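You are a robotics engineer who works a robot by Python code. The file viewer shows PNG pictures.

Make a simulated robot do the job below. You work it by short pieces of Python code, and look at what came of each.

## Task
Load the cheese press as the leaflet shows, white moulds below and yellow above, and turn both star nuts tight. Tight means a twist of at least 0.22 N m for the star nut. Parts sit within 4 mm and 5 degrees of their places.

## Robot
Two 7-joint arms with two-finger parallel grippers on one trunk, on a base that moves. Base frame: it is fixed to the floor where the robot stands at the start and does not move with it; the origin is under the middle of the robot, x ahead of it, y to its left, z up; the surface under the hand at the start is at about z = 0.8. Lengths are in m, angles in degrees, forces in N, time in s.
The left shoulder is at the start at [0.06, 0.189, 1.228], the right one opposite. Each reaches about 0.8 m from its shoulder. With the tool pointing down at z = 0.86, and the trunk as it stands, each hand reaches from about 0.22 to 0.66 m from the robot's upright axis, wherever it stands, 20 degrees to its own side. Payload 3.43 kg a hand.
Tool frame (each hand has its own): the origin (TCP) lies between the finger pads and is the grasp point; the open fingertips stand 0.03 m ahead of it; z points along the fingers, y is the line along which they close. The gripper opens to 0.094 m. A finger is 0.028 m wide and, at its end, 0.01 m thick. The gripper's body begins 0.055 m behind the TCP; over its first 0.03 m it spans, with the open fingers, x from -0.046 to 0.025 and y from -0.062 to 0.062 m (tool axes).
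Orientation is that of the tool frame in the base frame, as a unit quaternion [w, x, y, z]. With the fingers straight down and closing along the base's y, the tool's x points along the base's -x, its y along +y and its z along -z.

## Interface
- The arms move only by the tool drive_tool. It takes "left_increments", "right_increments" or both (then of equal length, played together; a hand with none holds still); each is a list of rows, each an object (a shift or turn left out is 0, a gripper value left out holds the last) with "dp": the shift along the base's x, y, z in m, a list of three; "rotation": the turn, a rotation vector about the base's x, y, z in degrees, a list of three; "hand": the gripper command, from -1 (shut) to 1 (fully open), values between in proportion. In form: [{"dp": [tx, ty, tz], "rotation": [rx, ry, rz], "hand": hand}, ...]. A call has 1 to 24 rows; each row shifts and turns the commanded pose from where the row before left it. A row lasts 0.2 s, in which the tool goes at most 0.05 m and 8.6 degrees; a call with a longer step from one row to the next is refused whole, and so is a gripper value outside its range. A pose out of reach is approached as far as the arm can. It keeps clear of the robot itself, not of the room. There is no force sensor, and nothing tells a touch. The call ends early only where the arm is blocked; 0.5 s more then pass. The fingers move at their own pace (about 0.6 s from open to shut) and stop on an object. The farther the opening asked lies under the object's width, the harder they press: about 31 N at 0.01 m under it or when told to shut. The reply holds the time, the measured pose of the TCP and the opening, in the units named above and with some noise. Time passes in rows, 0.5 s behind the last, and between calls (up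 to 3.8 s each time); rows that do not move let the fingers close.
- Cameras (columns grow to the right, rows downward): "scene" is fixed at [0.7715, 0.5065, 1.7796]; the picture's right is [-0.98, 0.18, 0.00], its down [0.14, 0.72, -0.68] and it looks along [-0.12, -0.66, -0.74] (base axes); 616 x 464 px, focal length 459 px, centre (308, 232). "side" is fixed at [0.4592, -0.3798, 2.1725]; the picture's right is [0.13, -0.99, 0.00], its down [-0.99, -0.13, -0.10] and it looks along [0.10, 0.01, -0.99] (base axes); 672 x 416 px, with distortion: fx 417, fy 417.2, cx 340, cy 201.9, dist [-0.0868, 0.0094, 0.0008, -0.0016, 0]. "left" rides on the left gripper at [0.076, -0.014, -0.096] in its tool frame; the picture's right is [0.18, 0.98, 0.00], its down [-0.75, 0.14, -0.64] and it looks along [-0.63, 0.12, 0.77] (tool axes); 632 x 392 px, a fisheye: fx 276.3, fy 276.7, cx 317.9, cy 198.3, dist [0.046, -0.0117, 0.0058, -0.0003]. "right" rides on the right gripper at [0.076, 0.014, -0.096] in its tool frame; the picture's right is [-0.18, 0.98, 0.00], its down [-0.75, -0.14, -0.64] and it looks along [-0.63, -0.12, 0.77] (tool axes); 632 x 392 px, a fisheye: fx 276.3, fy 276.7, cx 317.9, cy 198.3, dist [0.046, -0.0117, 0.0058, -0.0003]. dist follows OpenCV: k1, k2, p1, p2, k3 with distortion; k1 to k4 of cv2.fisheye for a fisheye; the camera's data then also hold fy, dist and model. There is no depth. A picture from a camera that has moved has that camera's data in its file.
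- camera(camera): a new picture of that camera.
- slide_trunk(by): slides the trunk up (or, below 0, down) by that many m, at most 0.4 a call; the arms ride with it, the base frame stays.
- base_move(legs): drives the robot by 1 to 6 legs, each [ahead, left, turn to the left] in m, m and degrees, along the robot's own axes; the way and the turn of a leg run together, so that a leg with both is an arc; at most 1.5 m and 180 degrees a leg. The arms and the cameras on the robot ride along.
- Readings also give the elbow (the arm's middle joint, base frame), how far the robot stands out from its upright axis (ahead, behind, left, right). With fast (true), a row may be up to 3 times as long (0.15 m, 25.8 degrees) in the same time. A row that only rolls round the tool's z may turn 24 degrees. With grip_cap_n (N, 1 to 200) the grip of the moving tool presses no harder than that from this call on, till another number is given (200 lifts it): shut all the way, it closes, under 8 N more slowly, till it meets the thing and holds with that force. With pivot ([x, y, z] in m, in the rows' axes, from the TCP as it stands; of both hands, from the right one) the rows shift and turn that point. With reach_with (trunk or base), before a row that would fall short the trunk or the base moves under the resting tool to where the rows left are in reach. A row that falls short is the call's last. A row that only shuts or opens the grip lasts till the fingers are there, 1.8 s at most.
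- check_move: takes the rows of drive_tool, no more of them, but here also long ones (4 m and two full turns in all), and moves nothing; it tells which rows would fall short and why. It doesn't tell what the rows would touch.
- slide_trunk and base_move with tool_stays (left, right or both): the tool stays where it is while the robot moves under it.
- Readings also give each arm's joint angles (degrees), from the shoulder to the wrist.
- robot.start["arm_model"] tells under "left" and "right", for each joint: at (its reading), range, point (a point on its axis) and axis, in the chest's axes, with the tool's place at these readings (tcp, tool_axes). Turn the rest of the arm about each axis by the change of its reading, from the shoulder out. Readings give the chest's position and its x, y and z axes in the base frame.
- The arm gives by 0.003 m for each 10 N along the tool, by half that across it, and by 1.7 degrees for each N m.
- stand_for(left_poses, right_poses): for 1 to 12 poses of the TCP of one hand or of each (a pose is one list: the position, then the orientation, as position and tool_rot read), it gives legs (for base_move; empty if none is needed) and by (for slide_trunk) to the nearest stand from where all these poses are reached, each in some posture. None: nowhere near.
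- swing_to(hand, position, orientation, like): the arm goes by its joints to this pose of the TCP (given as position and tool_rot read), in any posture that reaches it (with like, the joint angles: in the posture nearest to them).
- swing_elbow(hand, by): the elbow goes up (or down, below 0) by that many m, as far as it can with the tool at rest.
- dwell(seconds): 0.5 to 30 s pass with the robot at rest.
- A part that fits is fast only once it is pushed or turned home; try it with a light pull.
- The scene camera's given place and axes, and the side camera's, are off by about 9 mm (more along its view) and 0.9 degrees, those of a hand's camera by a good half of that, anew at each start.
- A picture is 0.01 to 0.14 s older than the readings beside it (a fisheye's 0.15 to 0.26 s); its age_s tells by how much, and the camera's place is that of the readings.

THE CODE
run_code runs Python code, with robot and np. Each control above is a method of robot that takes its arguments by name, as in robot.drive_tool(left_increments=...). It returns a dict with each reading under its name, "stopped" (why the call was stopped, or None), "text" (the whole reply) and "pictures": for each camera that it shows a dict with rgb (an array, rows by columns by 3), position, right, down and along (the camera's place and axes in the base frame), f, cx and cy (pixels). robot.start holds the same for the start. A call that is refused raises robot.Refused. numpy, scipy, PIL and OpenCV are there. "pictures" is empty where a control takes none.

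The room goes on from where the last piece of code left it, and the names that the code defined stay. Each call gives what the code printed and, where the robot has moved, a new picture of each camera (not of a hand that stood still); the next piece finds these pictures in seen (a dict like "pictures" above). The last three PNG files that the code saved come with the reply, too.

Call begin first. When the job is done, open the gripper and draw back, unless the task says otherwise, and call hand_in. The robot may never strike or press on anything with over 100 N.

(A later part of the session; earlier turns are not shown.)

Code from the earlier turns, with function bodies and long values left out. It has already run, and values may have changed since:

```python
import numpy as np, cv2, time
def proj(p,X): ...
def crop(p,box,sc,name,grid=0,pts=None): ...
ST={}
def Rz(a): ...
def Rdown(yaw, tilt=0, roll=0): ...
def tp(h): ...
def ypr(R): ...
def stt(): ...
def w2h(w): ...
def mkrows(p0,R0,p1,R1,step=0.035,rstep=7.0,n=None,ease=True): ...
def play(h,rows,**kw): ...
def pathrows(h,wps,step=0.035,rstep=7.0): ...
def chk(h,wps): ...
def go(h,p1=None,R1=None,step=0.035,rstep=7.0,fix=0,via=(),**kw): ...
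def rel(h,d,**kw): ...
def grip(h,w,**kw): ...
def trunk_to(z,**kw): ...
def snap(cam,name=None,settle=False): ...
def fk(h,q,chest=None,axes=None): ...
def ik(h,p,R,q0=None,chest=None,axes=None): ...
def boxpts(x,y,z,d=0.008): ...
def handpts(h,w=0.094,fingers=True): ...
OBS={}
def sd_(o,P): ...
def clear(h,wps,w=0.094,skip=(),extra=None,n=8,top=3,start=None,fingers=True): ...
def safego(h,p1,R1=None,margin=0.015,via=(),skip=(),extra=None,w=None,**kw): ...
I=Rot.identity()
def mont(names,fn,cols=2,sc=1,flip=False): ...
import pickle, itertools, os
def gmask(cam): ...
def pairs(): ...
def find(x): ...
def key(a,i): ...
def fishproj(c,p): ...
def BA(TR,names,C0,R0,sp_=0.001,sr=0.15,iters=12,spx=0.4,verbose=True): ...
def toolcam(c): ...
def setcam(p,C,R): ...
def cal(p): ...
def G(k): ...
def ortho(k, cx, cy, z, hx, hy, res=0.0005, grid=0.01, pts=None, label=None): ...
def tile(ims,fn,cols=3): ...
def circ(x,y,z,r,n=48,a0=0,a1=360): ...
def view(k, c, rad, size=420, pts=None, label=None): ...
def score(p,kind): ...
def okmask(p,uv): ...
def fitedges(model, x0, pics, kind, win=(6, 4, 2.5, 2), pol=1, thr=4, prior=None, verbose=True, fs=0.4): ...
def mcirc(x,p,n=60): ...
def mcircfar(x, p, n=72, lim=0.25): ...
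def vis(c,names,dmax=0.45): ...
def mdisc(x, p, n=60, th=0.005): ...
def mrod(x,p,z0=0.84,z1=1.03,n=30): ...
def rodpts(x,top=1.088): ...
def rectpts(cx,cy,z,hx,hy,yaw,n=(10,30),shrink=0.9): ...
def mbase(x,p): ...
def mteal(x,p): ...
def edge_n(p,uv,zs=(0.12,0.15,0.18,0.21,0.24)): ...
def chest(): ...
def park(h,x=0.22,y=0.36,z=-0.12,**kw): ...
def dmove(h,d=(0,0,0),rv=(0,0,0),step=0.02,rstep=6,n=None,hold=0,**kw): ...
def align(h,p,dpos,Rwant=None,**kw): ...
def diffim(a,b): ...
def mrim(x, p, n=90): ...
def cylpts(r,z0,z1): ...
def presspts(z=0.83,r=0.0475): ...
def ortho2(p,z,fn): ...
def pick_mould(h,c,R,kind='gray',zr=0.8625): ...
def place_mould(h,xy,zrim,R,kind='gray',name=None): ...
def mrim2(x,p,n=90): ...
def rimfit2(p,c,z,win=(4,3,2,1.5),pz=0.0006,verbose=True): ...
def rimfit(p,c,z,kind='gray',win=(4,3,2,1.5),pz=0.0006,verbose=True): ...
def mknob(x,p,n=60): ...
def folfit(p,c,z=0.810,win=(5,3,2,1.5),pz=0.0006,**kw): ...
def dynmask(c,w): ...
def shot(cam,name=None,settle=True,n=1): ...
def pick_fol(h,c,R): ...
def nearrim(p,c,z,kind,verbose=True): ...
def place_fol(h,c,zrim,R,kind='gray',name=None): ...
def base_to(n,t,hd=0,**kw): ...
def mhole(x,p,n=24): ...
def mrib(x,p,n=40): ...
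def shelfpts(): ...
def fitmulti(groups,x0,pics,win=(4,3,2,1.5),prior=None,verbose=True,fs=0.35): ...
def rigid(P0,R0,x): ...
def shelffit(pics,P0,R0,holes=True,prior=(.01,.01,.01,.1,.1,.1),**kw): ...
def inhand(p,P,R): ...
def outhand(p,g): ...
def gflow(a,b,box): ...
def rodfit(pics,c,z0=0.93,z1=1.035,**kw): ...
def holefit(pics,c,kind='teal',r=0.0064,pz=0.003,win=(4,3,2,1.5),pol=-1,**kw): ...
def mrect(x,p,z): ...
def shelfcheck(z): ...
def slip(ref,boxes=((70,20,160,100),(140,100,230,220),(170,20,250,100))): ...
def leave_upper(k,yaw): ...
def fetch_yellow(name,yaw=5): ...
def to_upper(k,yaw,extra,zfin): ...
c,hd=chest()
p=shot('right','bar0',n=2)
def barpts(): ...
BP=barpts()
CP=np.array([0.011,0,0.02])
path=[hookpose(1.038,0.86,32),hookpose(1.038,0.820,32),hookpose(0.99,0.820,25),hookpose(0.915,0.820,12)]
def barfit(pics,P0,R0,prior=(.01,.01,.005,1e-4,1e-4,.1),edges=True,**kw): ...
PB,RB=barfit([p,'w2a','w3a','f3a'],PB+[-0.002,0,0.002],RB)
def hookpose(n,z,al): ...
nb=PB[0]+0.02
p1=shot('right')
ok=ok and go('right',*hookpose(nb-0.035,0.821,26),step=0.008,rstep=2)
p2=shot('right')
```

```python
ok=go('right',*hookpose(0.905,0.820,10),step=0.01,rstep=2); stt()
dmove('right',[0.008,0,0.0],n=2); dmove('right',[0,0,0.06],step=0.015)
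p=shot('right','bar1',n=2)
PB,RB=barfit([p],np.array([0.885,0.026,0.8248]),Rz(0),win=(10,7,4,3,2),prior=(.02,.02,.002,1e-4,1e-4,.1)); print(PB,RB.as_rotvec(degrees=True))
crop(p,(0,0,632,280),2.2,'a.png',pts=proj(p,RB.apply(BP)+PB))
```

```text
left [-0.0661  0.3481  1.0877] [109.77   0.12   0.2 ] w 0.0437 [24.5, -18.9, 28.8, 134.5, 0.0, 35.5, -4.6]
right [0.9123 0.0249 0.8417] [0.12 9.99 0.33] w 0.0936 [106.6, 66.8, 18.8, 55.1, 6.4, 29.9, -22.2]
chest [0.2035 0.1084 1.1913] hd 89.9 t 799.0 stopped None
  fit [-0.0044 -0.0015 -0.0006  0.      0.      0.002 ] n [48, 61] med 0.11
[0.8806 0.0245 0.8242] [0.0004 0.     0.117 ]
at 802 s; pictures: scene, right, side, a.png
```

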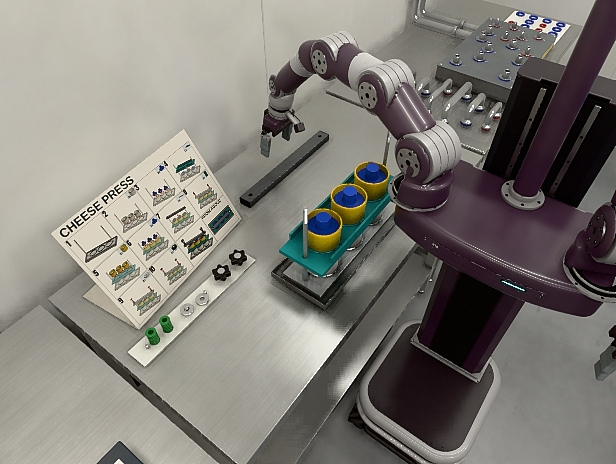

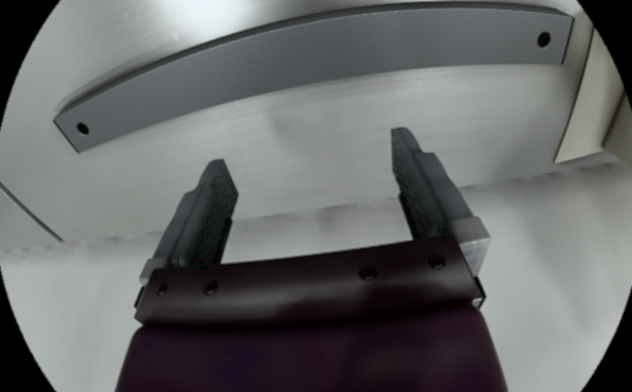

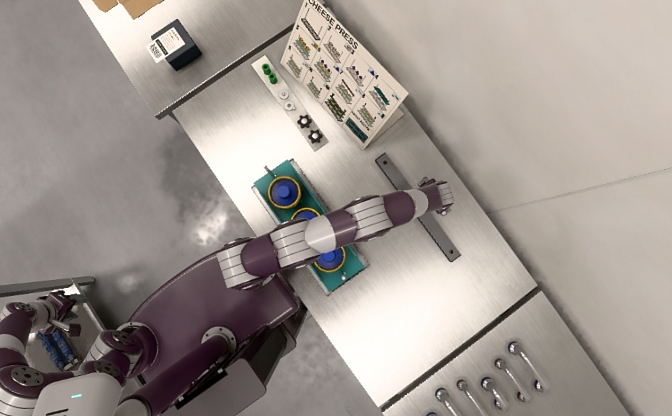

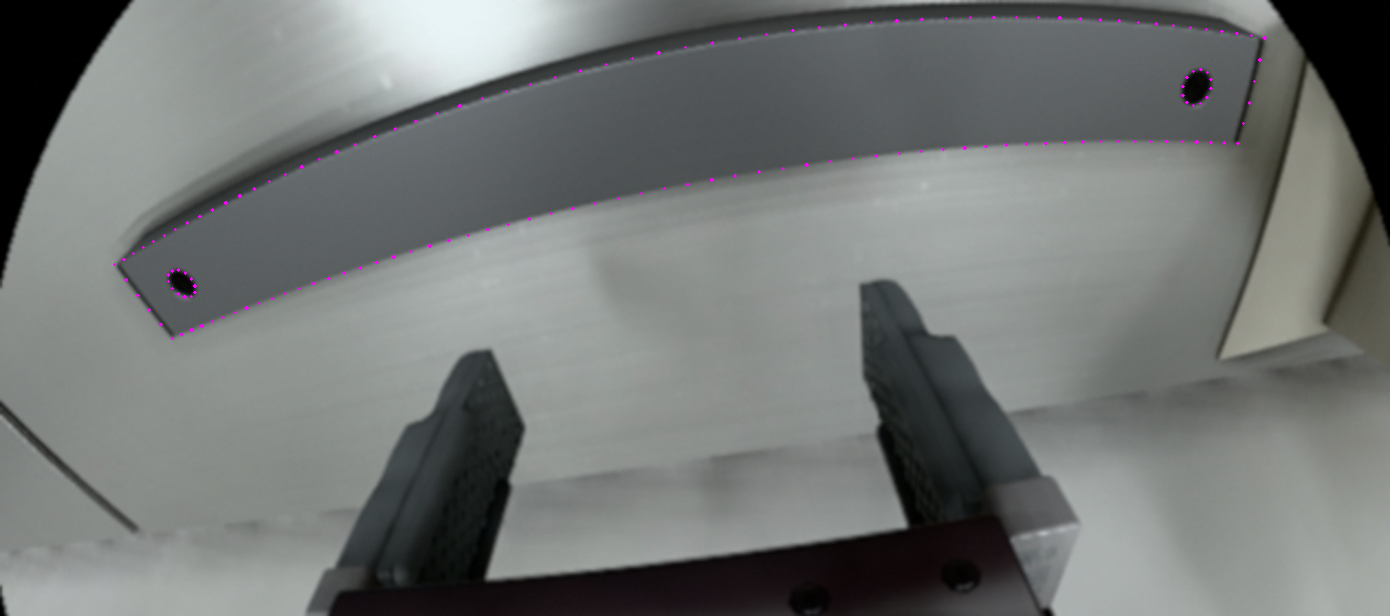

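```python
OBS['bar']=('box',PB+[0,0,-0.012],np.array([0.02,0.207,0.012]),RB)
grip('right',0.062)
Rg=RB*Rdown(90)
ok=safego('right',[PB[0],PB[1],0.875],Rg,via=[([0.885,0.026,0.92],Rdown(45,3))],margin=0.012); print(ok)
p=shot('right','bar2',n=2); print(p['tcp'],ypr(p['R']))
P2,R2=barfit([p,'bar1'],PB,RB,prior=(.01,.01,.001,1e-4,1e-4,.1)); print(P2,R2.as_rotvec(degrees=True))
d=np.r_[PB[:2],0.8345]-p['tcp']; align('right',p,d,Rg,step=0.008)
p=shot('right'); print(p['tcp'],ypr(p['R']))
print(grip('right',0.0,grip_cap_n=200))
p=shot('right','bar3',n=2); print(p['tcp'],ypr(p['R']))
dmove('right',[0,0,0.02],step=0.005); dmove('right',[0,0,0.08],step=0.015)
q=shot('right','bar4',n=2); print(q['tcp'],ypr(q['R']),ST['right_gripper_width'])
gB=(np.array([0.0,0.0,0.0102]),Rdown(90).inv())
tile([crop(a,(180,0,440,270),2.5,None,pts=proj(a,(lambda P,R:R.apply(BP)+P)(*outhand(a,gB)))) for a in(p,q)],'a.png',2)
```

```text
True
[0.8786 0.025  0.8756] [90.0169  0.4743 -0.3418]
  fit [-0.  0.  0.  0.  0.  0.] n [0, 48, 17, 61] med 0.13
[0.8805 0.0245 0.8243] [0.0005 0.0001 0.1191]
[0.8794 0.0245 0.8337] [90.0067 -0.254  -0.0065]
0.0398
[0.8802 0.0254 0.8339] [90.0619  0.0123 -0.0238]
[0.8799 0.0248 0.9335] [90.0066 -0.1762  0.1337] 0.0398
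at 814 s; pictures: scene, right, side, a.png
```

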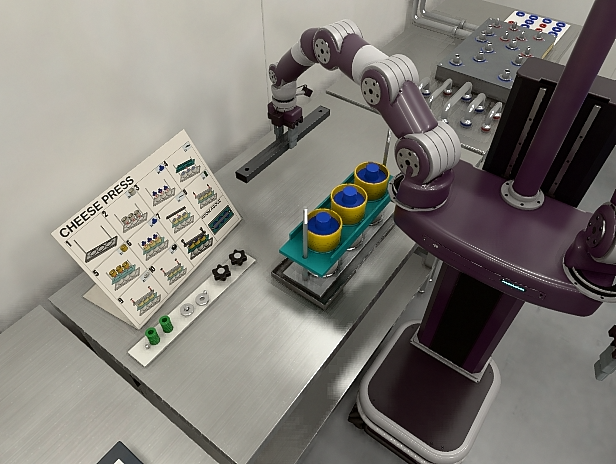

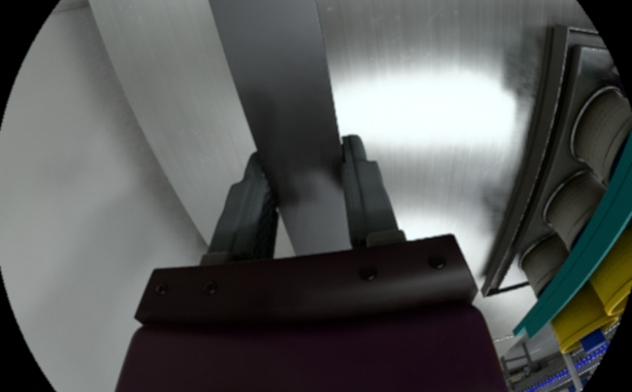

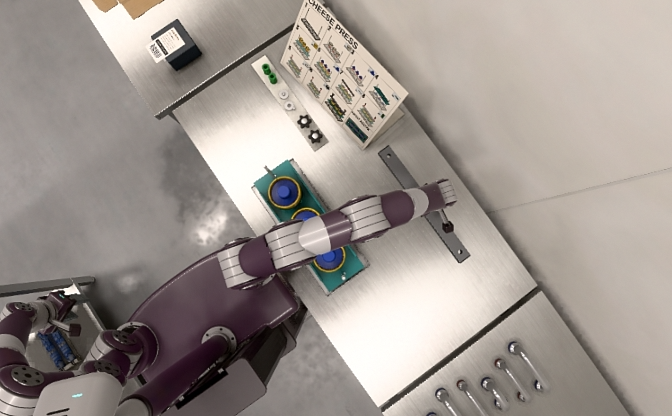

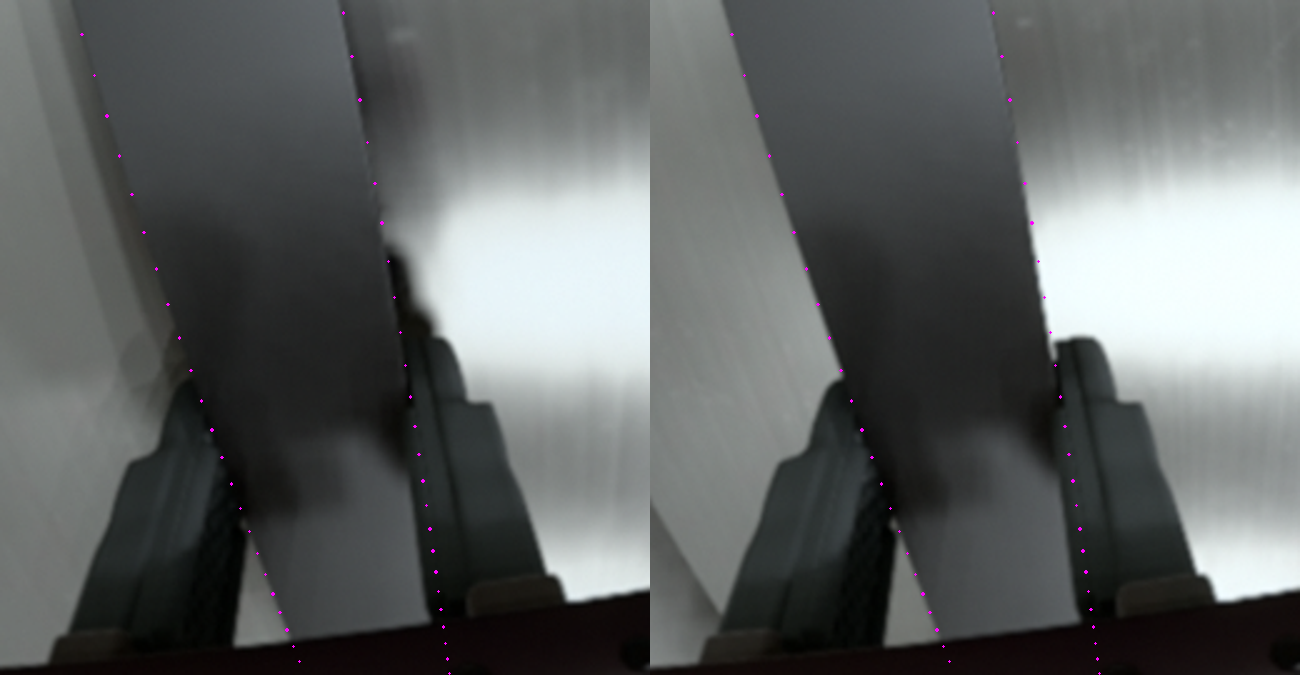

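```python
del OBS['bar']
BPB=gB[1].apply(boxpts((-0.02,0.02),(-0.207,0.207),(-0.025,0)))+gB[0]
ok=safego('right',[0.74,0.15,1.06],Rdown(90),extra=BPB,step=0.02); print(ok)
if ok:
    trunk_to(1.35); stt()
    base_to(0.06,0.11,90); 
    base_to(0.06,0.11,0); stt()
    c,hd=chest(); sh=c+np.array([0.06,-0.189,0]); p,R=tp('right'); r=np.hypot(*(p-sh)[:2]); print(r)
    via=[([sh[0]+0.36*np.cos(np.radians(a)),sh[1]+0.36*np.sin(np.radians(a)),1.21],Rdown(a+90)) for a in(-70,-45,-20)]
    ok=safego('right',[sh[0]+0.38,sh[1]+0.05,1.20],Rdown(90),extra=BPB,via=via,step=0.025,rstep=4); print(ok)
if ok:
    base_to(0.10,0.26,0)
    ok=safego('right',[0.5588,0.1797,1.15],Rdown(89.76),extra=BPB,step=0.015); print(ok); stt()
```

```text
True
left [-0.0665  0.3491  1.2459] [109.77   0.12   0.2 ] w 0.0437 [24.4, -17.9, 26.4, 135.5, 0.0, 36.0, -4.5]
right [0.7421 0.1502 1.2193] [89.96 -0.06  0.15] w 0.0398 [93.1, 10.6, 25.5, 104.2, -0.2, 39.8, -93.0]
chest [0.2035 0.1106 1.3456] hd 89.9 t 819.6 stopped None
left [0.292  0.3832 1.2468] [21.23  0.11  0.03] w 0.0437 [24.3, -17.9, 26.4, 135.5, 0.0, 36.0, -4.4]
right [ 0.113  -0.429   1.2182] [ 1.36 -0.09  0.21] w 0.0398 [93.0, 10.5, 25.5, 104.2, -0.2, 39.9, -93.0]
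chest [0.0583 0.1075 1.3454] hd 1.2 t 828.6 stopped None
0.34756756874924016
True
True
left [0.3404 0.526  1.2459] [19.71  0.11  0.03] w 0.0437 [24.4, -18.0, 26.4, 135.6, 0.0, 36.0, -4.5]
right [0.5585 0.1804 1.1506] [89.71 -0.15 -0.07] w 0.0398 [-16.0, 28.1, 25.9, 88.9, -0.3, 37.1, -73.8]
chest [0.0999 0.2581 1.3458] hd -0.2 t 842.4 stopped None
at 842 s; pictures: scene, right, left, side
```

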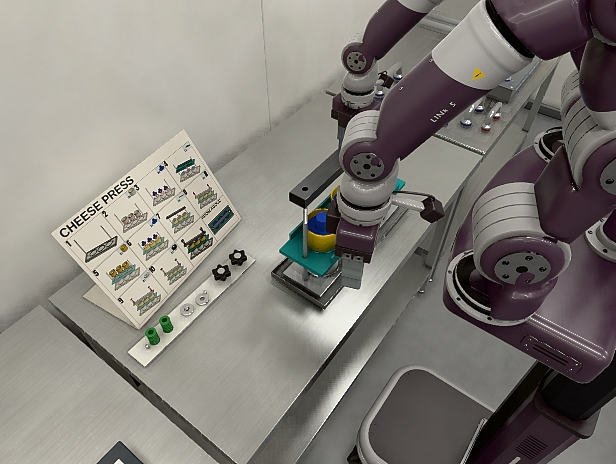

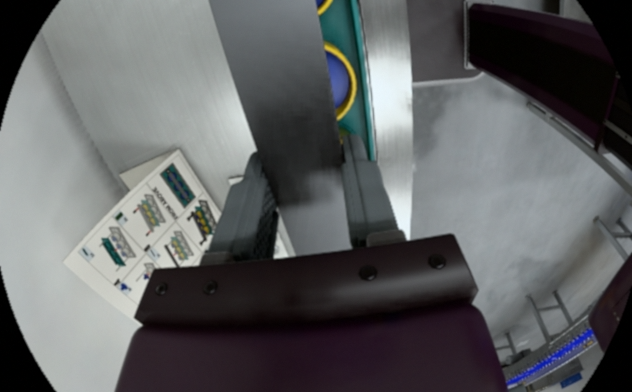

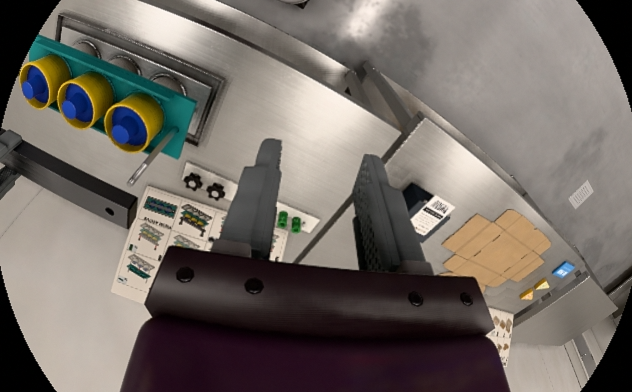

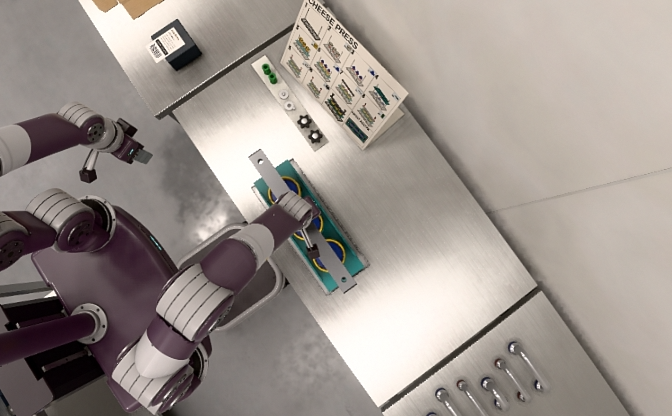

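```python
grip('left',0.094)
OBS['bar']=('box',np.array([0.5588,0.18,1.128]),np.array([0.02,0.207,0.013]),I)
OBS['rhand']=('box',np.array([0.559,0.15,1.3]),np.array([0.065,0.08,0.17]),I)
VS=[]
for i,(a,R) in enumerate([([0.47,0.385,1.20],Rdown(-5,0)),([0.555,0.44,1.19],Rdown(-88,8))]):
    ok=safego('left',a,R,margin=0.02,via=[([0.5,0.46,1.21],Rdown(-50,4))] if i else [])
    if ok: VS.append(shot('left','bv%d'%i,n=2)); print(ST['left_joint angles'])
def barcheck(VS=()):
    s=shot('side',n=5); q=shot('left',n=2,settle=False); pr=shot('right',settle=False); Pb,Rb=outhand(pr,gB); print('read',Pb,Rb.as_rotvec(degrees=True))
    V=list(VS)+[q]
    hA=holefit(V,Pb+Rb.apply([0,0.18,0]),kind='gray',pz=0.003 if VS else 0.0005,verbose=False); rA=rodfit(V,[0.5595,0.3597],z0=1.0,z1=1.07,verbose=False); print('holeA',hA,'rodA',rA)
    tile([view(a,[0.5595,0.36,1.10],0.045,450,pts=np.r_[circ(*hA,12),[[*rA,z] for z in(1.03,1.05,1.07,1.088)]]) for a in V]+[ortho(s,c[0],c[1],Pb[2],0.03,0.03,res=0.00014,grid=0.01,pts=circ(c[0],c[1],Pb[2],0.005,16),label='side') for c in((0.5595,0.3600),(0.5577,-0.0015))],'a.png')
    def m(x,p):
        P_,N=rectpts(x[0],x[1],Pb[2],x[3],x[4],x[2],n=(8,100),shrink=0.97); ok=(np.abs(P_[:,1]-0.18)>0.135); return P_,P_+N*0.0005,ok
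    xr=fitmulti([(m,'gray',0,4)],[Pb[0],Pb[1],-0.005,0.02,0.207],[s],win=(1.5,1),verbose=False); print('side',xr,np.degrees(xr[2]))
    return Pb,Rb,hA,rA,s
o=barcheck(VS[:1])
```

```text
[-11.2, 7.2, 28.5, 112.2, -0.2, 32.3, 6.7]
[3.7, 20.4, 26.7, 93.8, 13.1, 40.2, -101.6]
read [0.5581 0.1805 1.1403] [-0.1686  0.037  -0.3136]
holeA [0.5604 0.3594 1.1401 0.0064] rodA [0.5598 0.3587]
side [ 0.5588  0.1796 -0.0059  0.0197  0.2099] -0.3404045138751322
at 851 s; pictures: scene, left, side, a.png
```

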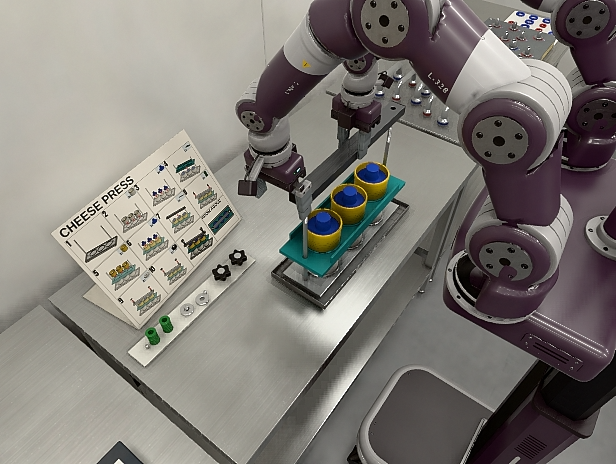

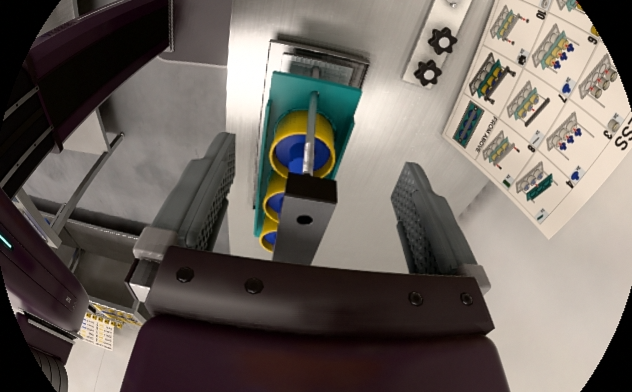

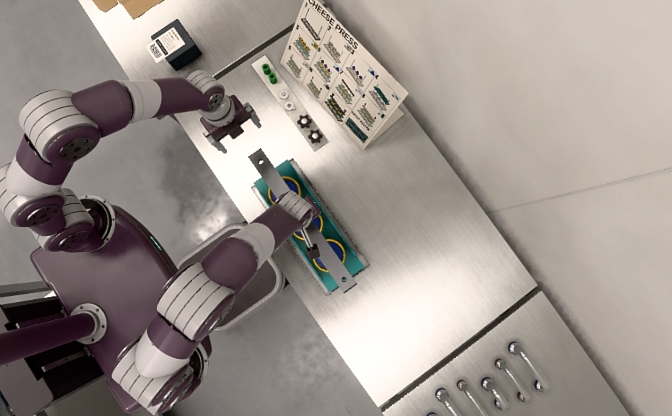

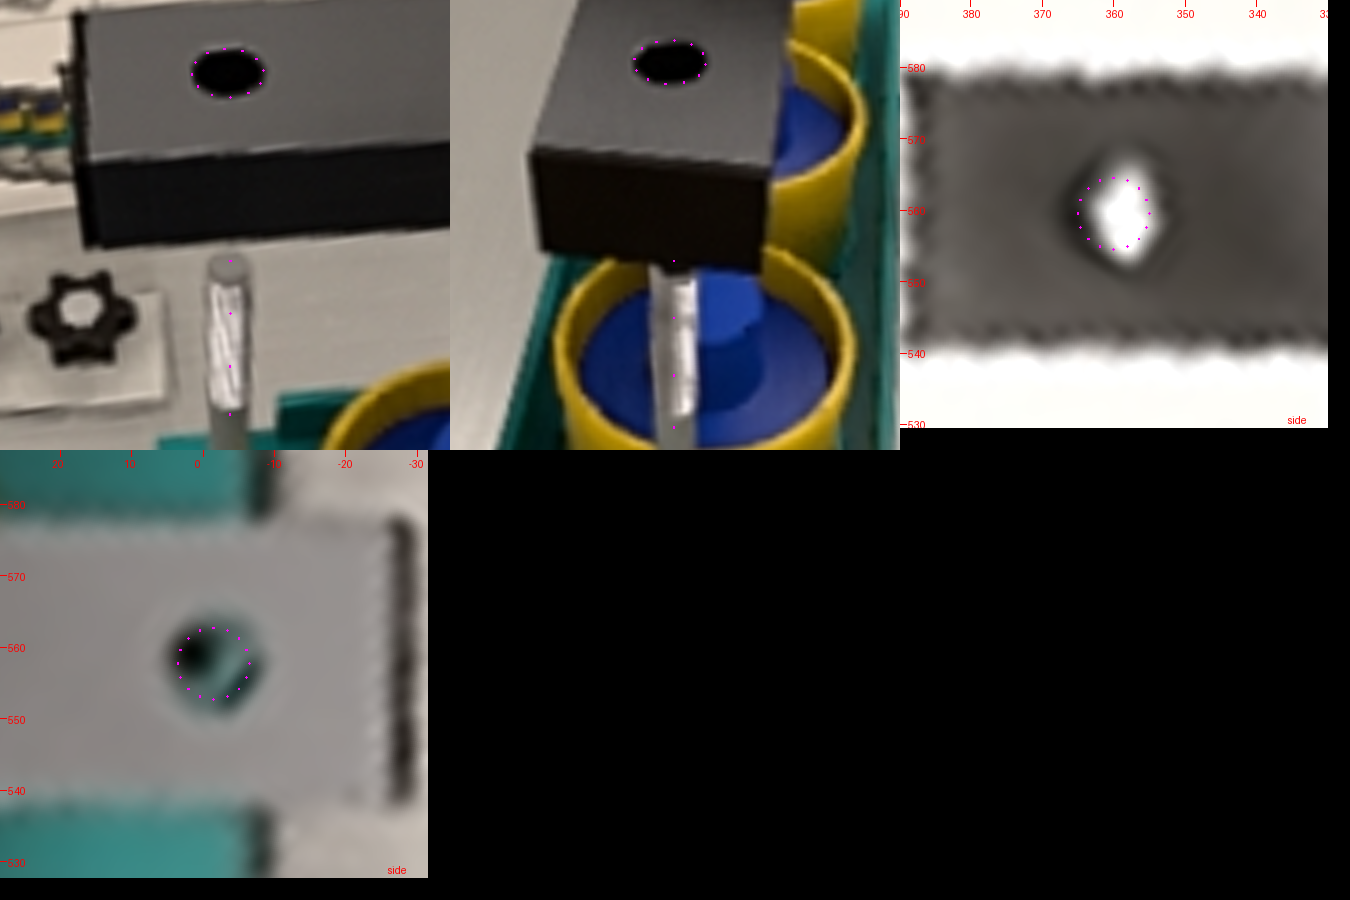

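```python
dmove('right',[-0.0004,-0.0003,-0.0235],[0.1,0,0.05],step=0.008)
o=barcheck(); os.replace('a.png','b.png')
e=o[2][:2]-o[3]; print(e)
if abs(e[0])<0.0012:
    dmove('right',[-e[0]*0.6,0,0],n=1)
    dmove('right',[0,0,-0.009],step=0.002); o=barcheck()
    pr=shot('right',settle=False); print(ST['right_gripper_width'])
```

```text
read [0.5581 0.1801 1.1181] [-0.1404 -0.0139 -0.3071]
holeA [0.5598 0.3596 1.1176 0.0064] rodA [0.5597 0.3593]
side [ 0.5584  0.1789 -0.0057  0.0198  0.2096] -0.3257828376057911
[0.0001 0.0003]
read [0.5566 0.1799 1.1091] [-0.2364  0.0432 -0.3023]
holeA [0.5591 0.3591 1.1084 0.0065] rodA [0.5597 0.3591]
side [ 0.5575  0.1787 -0.0059  0.0198  0.2096] -0.33820067693584815
0.0398
at 855 s; pictures: scene, right, side, b.png, a.png
```

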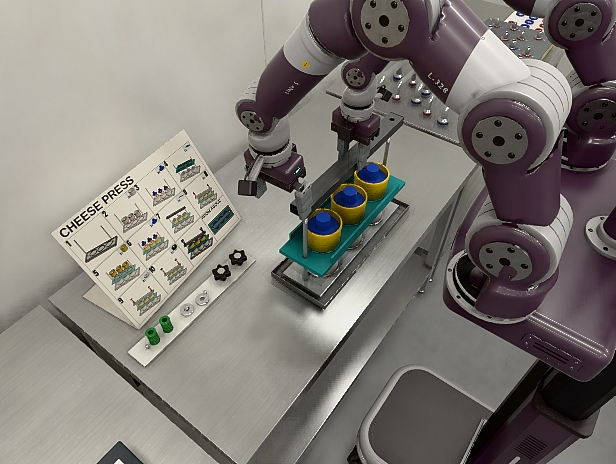

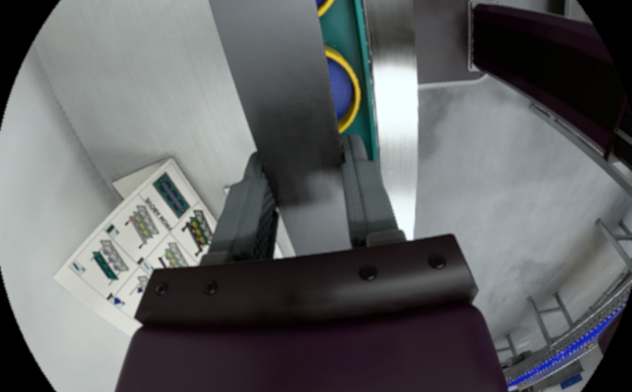

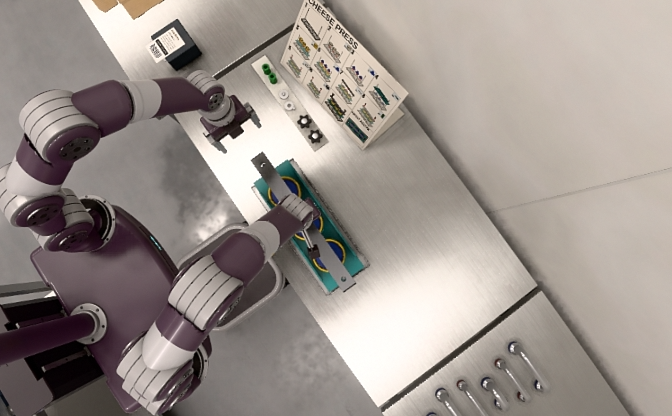

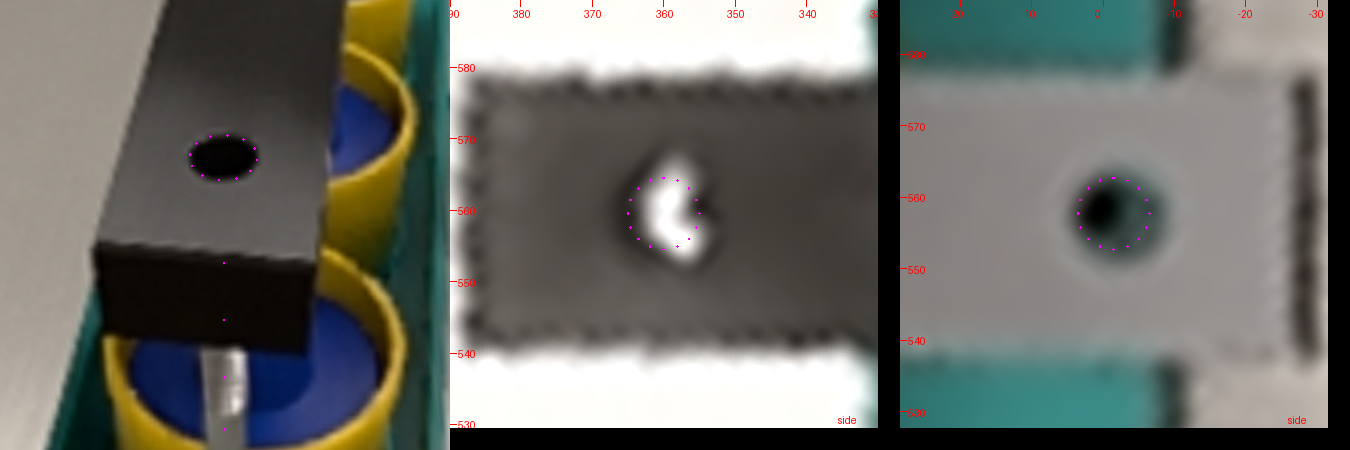

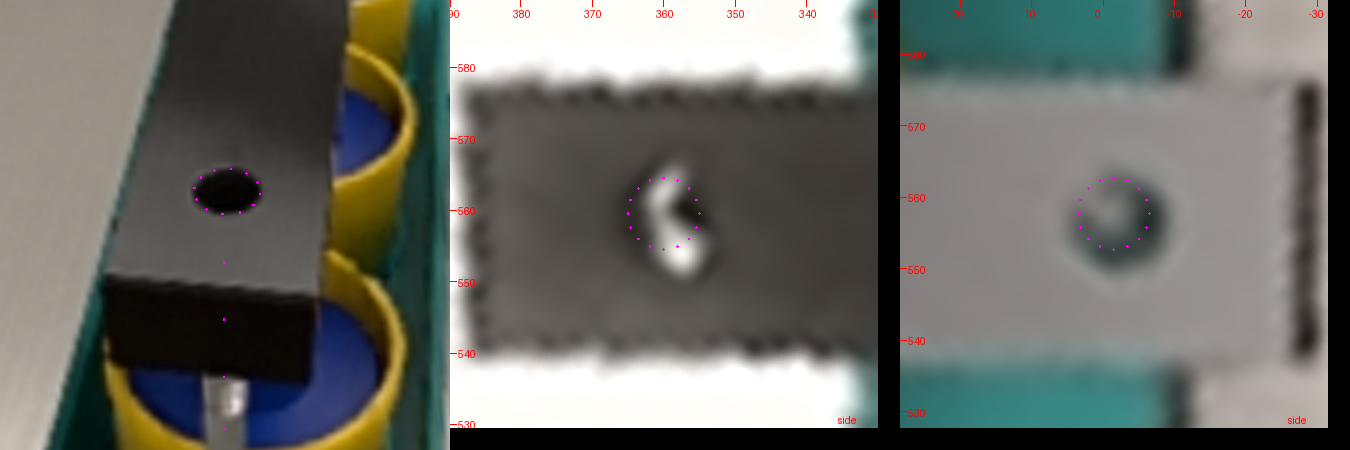

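```python
dmove('right',[0.0007,0.0005,-0.012],step=0.003)
pr=shot('right'); Pb,Rb=outhand(pr,gB); print(Pb,Rb.as_rotvec(degrees=True))
dmove('right',[0,0,-0.02],step=0.004); o=barcheck(); os.replace('a.png','b.png')
z=o[0][2]
if z<1.079 and abs(o[1].as_rotvec(degrees=True)[0])<0.6:
    dmove('right',[0,0,-0.045],step=0.006)
    for i in range(6):
        pr=shot('right'); Pb,Rb=outhand(pr,gB); print(Pb,Rb.as_rotvec(degrees=True))
        if i>=4: break
        dmove('right',[0,0,-0.0025],n=1)
    o=barcheck()
```

```text
[0.5586 0.1809 1.0958] [ 0.1182 -0.2031 -0.2925]
read [0.5585 0.1809 1.0764] [ 0.1422 -0.2306 -0.3297]
holeA [0.5595 0.3602 1.0769 0.0074] rodA [0.5591 0.3599]
side [ 0.5589  0.1808 -0.006   0.0197  0.2099] -0.34591796535002284
STOPPED stopped in row 8 (right hand): the arm was blocked; the commanded pose is now the measured one
[0.559  0.1815 1.0609] [-0.0255 -0.6878 -0.2683]
[0.5589 0.1816 1.0609] [-0.0195 -0.7582 -0.3101]
[0.5589 0.1815 1.0608] [-0.0109 -0.7832 -0.3086]
[0.5589 0.1816 1.0608] [-0.0361 -0.8329 -0.3065]
[0.5589 0.1814 1.0611] [-0.0004 -1.0143 -0.1759]
read [0.5589 0.1815 1.0611] [ 0.0539 -0.9909 -0.1733]
holeA [0.5606 0.3577 1.0613 0.0076] rodA [0.5622 0.3598]
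side [ 0.5592  0.181  -0.0056  0.0199  0.2106] -0.32302212894635246
at 866 s; pictures: scene, right, side, b.png, a.png
```

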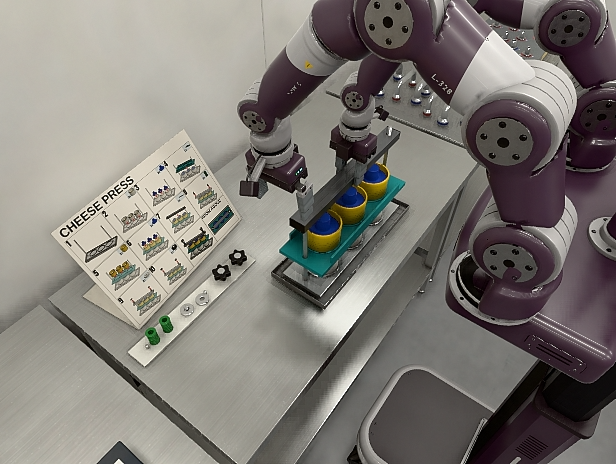

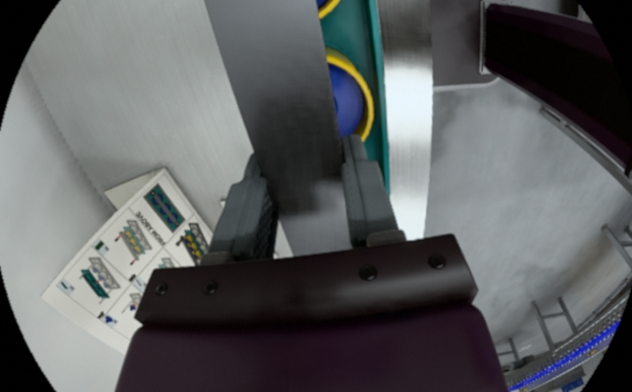

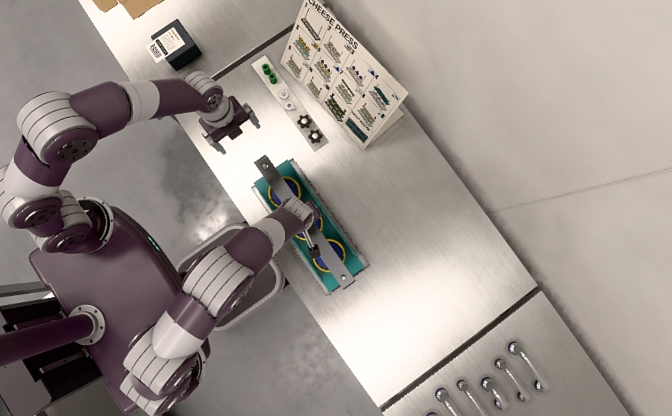

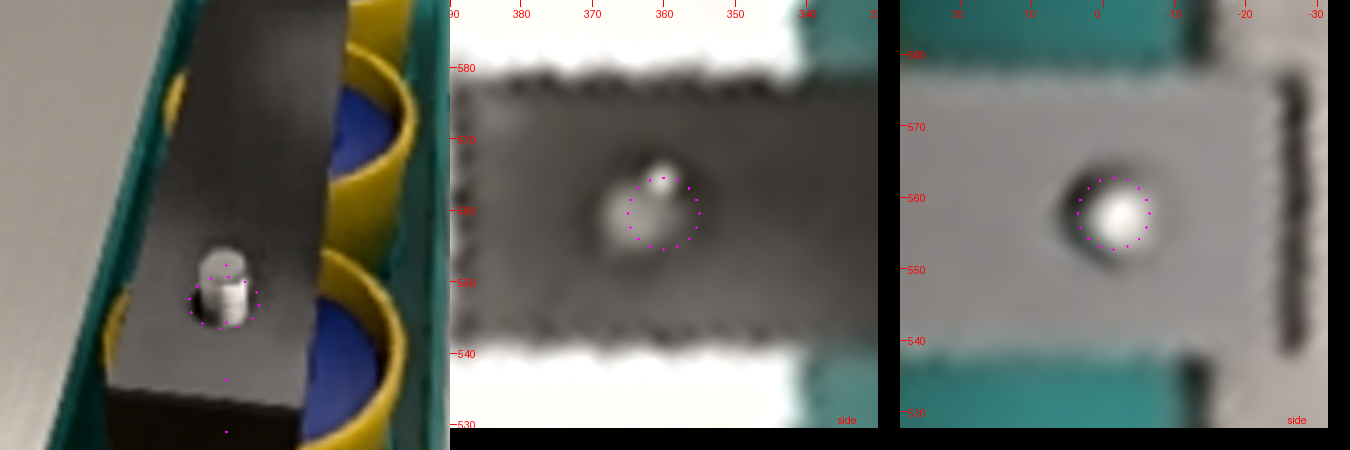

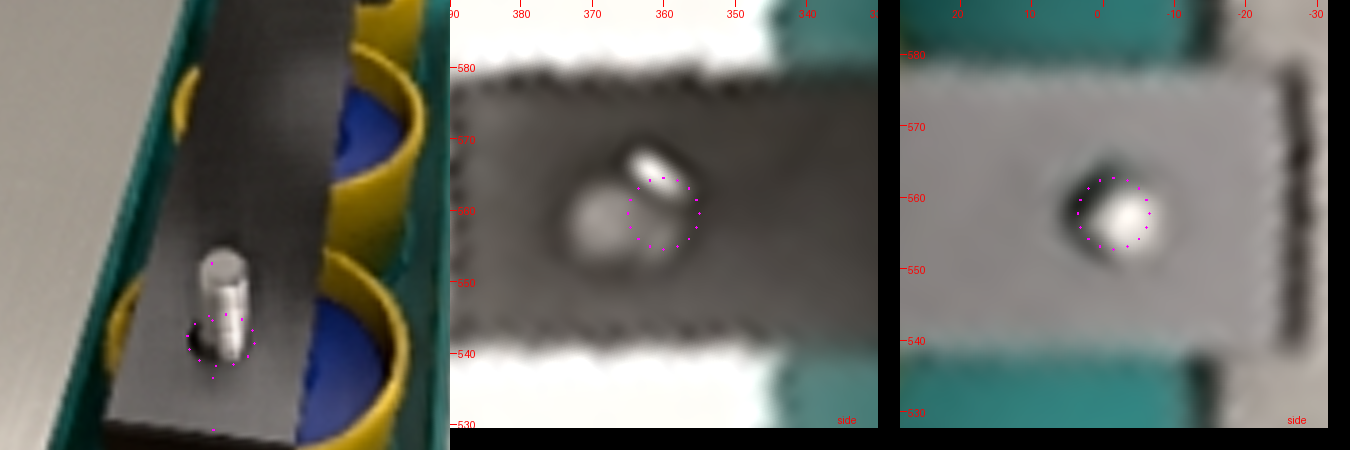

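```python
dmove('right',[0,0,0.016],step=0.004)
o=barcheck(); os.replace('a.png','b.png'); stt()
pr=shot('right','bar5',settle=False,n=2)
def m2(x,p):
    P,R=rigid(*outhand(p,gB),x); A,N=rectpts(0,0,0,0.02,0.207,0,(2,120),0.9); W=R.apply(A)+P; Nn=R.apply(N); return W,W+Nn*0.0005,(np.abs(N[:,0])>.9)&(A[:,1]<-0.01)
for k in('bar4','bar5'): fitmulti([(m2,'gray',0,2)],np.zeros(6),[k],prior=[.01,1e-5,.01,1e-4,1e-4,.1])
tile([view(k,[0.5595,0.3597,1.04],0.015,450) for k in('bv0','Ld6','sw0')],'c.png')
```

```text
read [0.559  0.1807 1.0652] [ 0.1168 -0.938  -0.2069]
holeA [0.5623 0.36   1.0656 0.0034] rodA [0.5597 0.3598]
side [ 0.5594  0.1809 -0.0055  0.02    0.2106] -0.31229688658337607
left [0.5545 0.4387 1.1889] [-88.08   8.34  -0.22] w 0.094 [3.6, 20.5, 26.7, 93.8, 13.1, 40.1, -101.6]
right [0.5586 0.1815 1.0759] [89.82  0.13 -0.91] w 0.0399 [-16.2, 37.2, 30.2, 85.1, -0.4, 26.5, -73.5]
chest [0.1026 0.2579 1.3496] hd -0.2 t 867.4 stopped None
  fit [ 0.0003  0.     -0.001  -0.     -0.      0.0027] n [39] med 0.08
  fit [-0.0002 -0.      0.0046  0.     -0.      0.0039] n [33] med 0.06
at 867 s; pictures: scene, right, side, b.png, c.png
```

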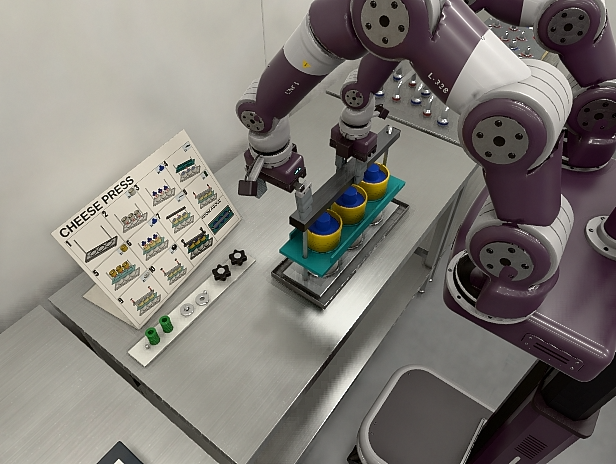

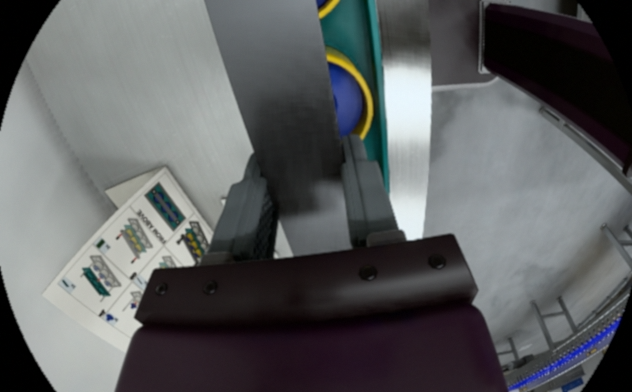

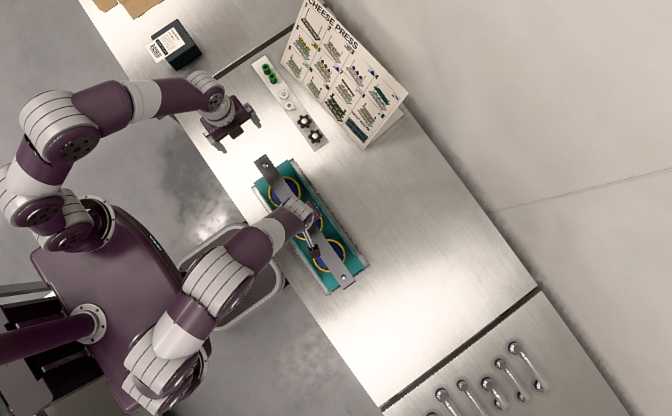

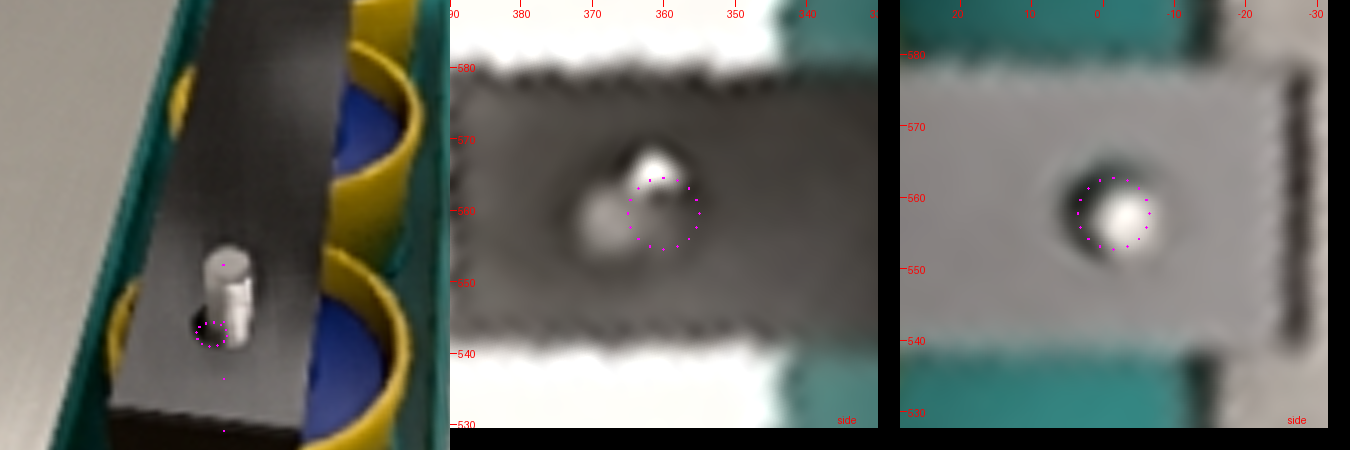

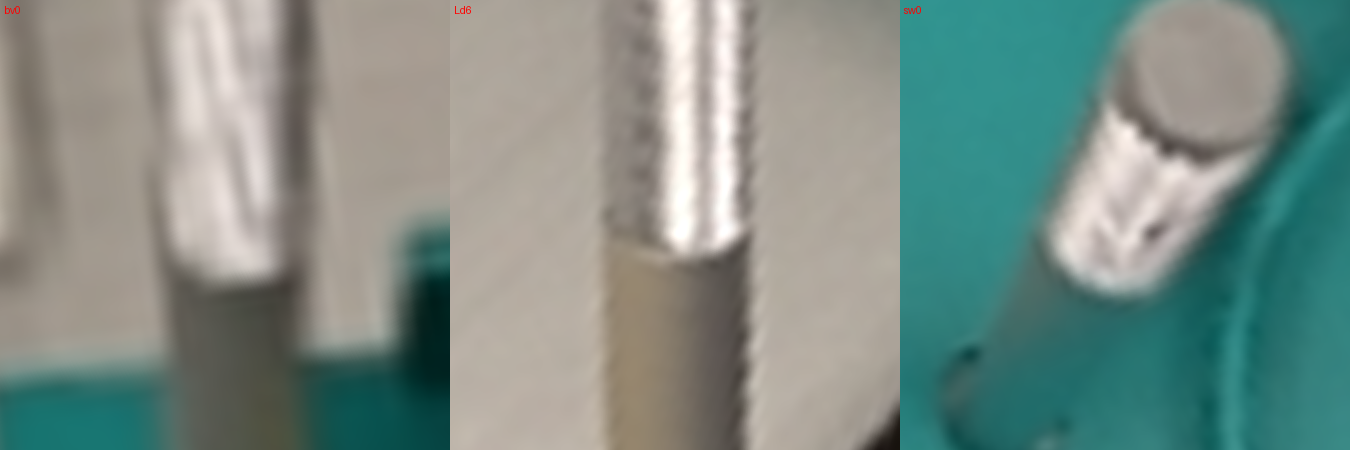

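```python
gB=(np.array([0.0,0.0,0.0056]),Rdown(90).inv())
dmove('right',[-0.0012,-0.0014,0.002],[-0.1,0.9,-0.03],n=3)
def barcheck2():
    s=shot('side',n=5); q=shot('left',n=3,settle=False); pr=shot('right',settle=False); Pb,Rb=outhand(pr,gB); print('read',Pb,Rb.as_rotvec(degrees=True))
    def m(x,p):
        P_,N=rectpts(x[0],x[1],Pb[2],x[3],x[4],x[2],n=(8,100),shrink=0.97); ok=(np.abs(P_[:,1]-0.18)>0.135); return P_,P_+N*0.0005,ok
    xr=fitmulti([(m,'gray',0,4)],[Pb[0],Pb[1],-0.005,0.02,0.2095],[s],win=(1.5,1),verbose=False); print('side',xr,np.degrees(xr[2]))
    tile([view(q,[0.5595,0.36,Pb[2]],0.025,500)]+[ortho(s,c[0],c[1],Pb[2],0.03,0.03,res=0.00014,grid=0.01,pts=circ(c[0],c[1],Pb[2],0.005,16),label='side') for c in((0.5577,-0.0015),)],'a.png')
    return Pb,Rb,xr
o=barcheck2()
```

```text
read [0.5596 0.1797 1.0717] [ 0.1146  0.0816 -0.2411]
side [ 0.5598  0.1794 -0.0049  0.0197  0.2098] -0.2791235930277557
at 869 s; pictures: scene, side, a.png
```

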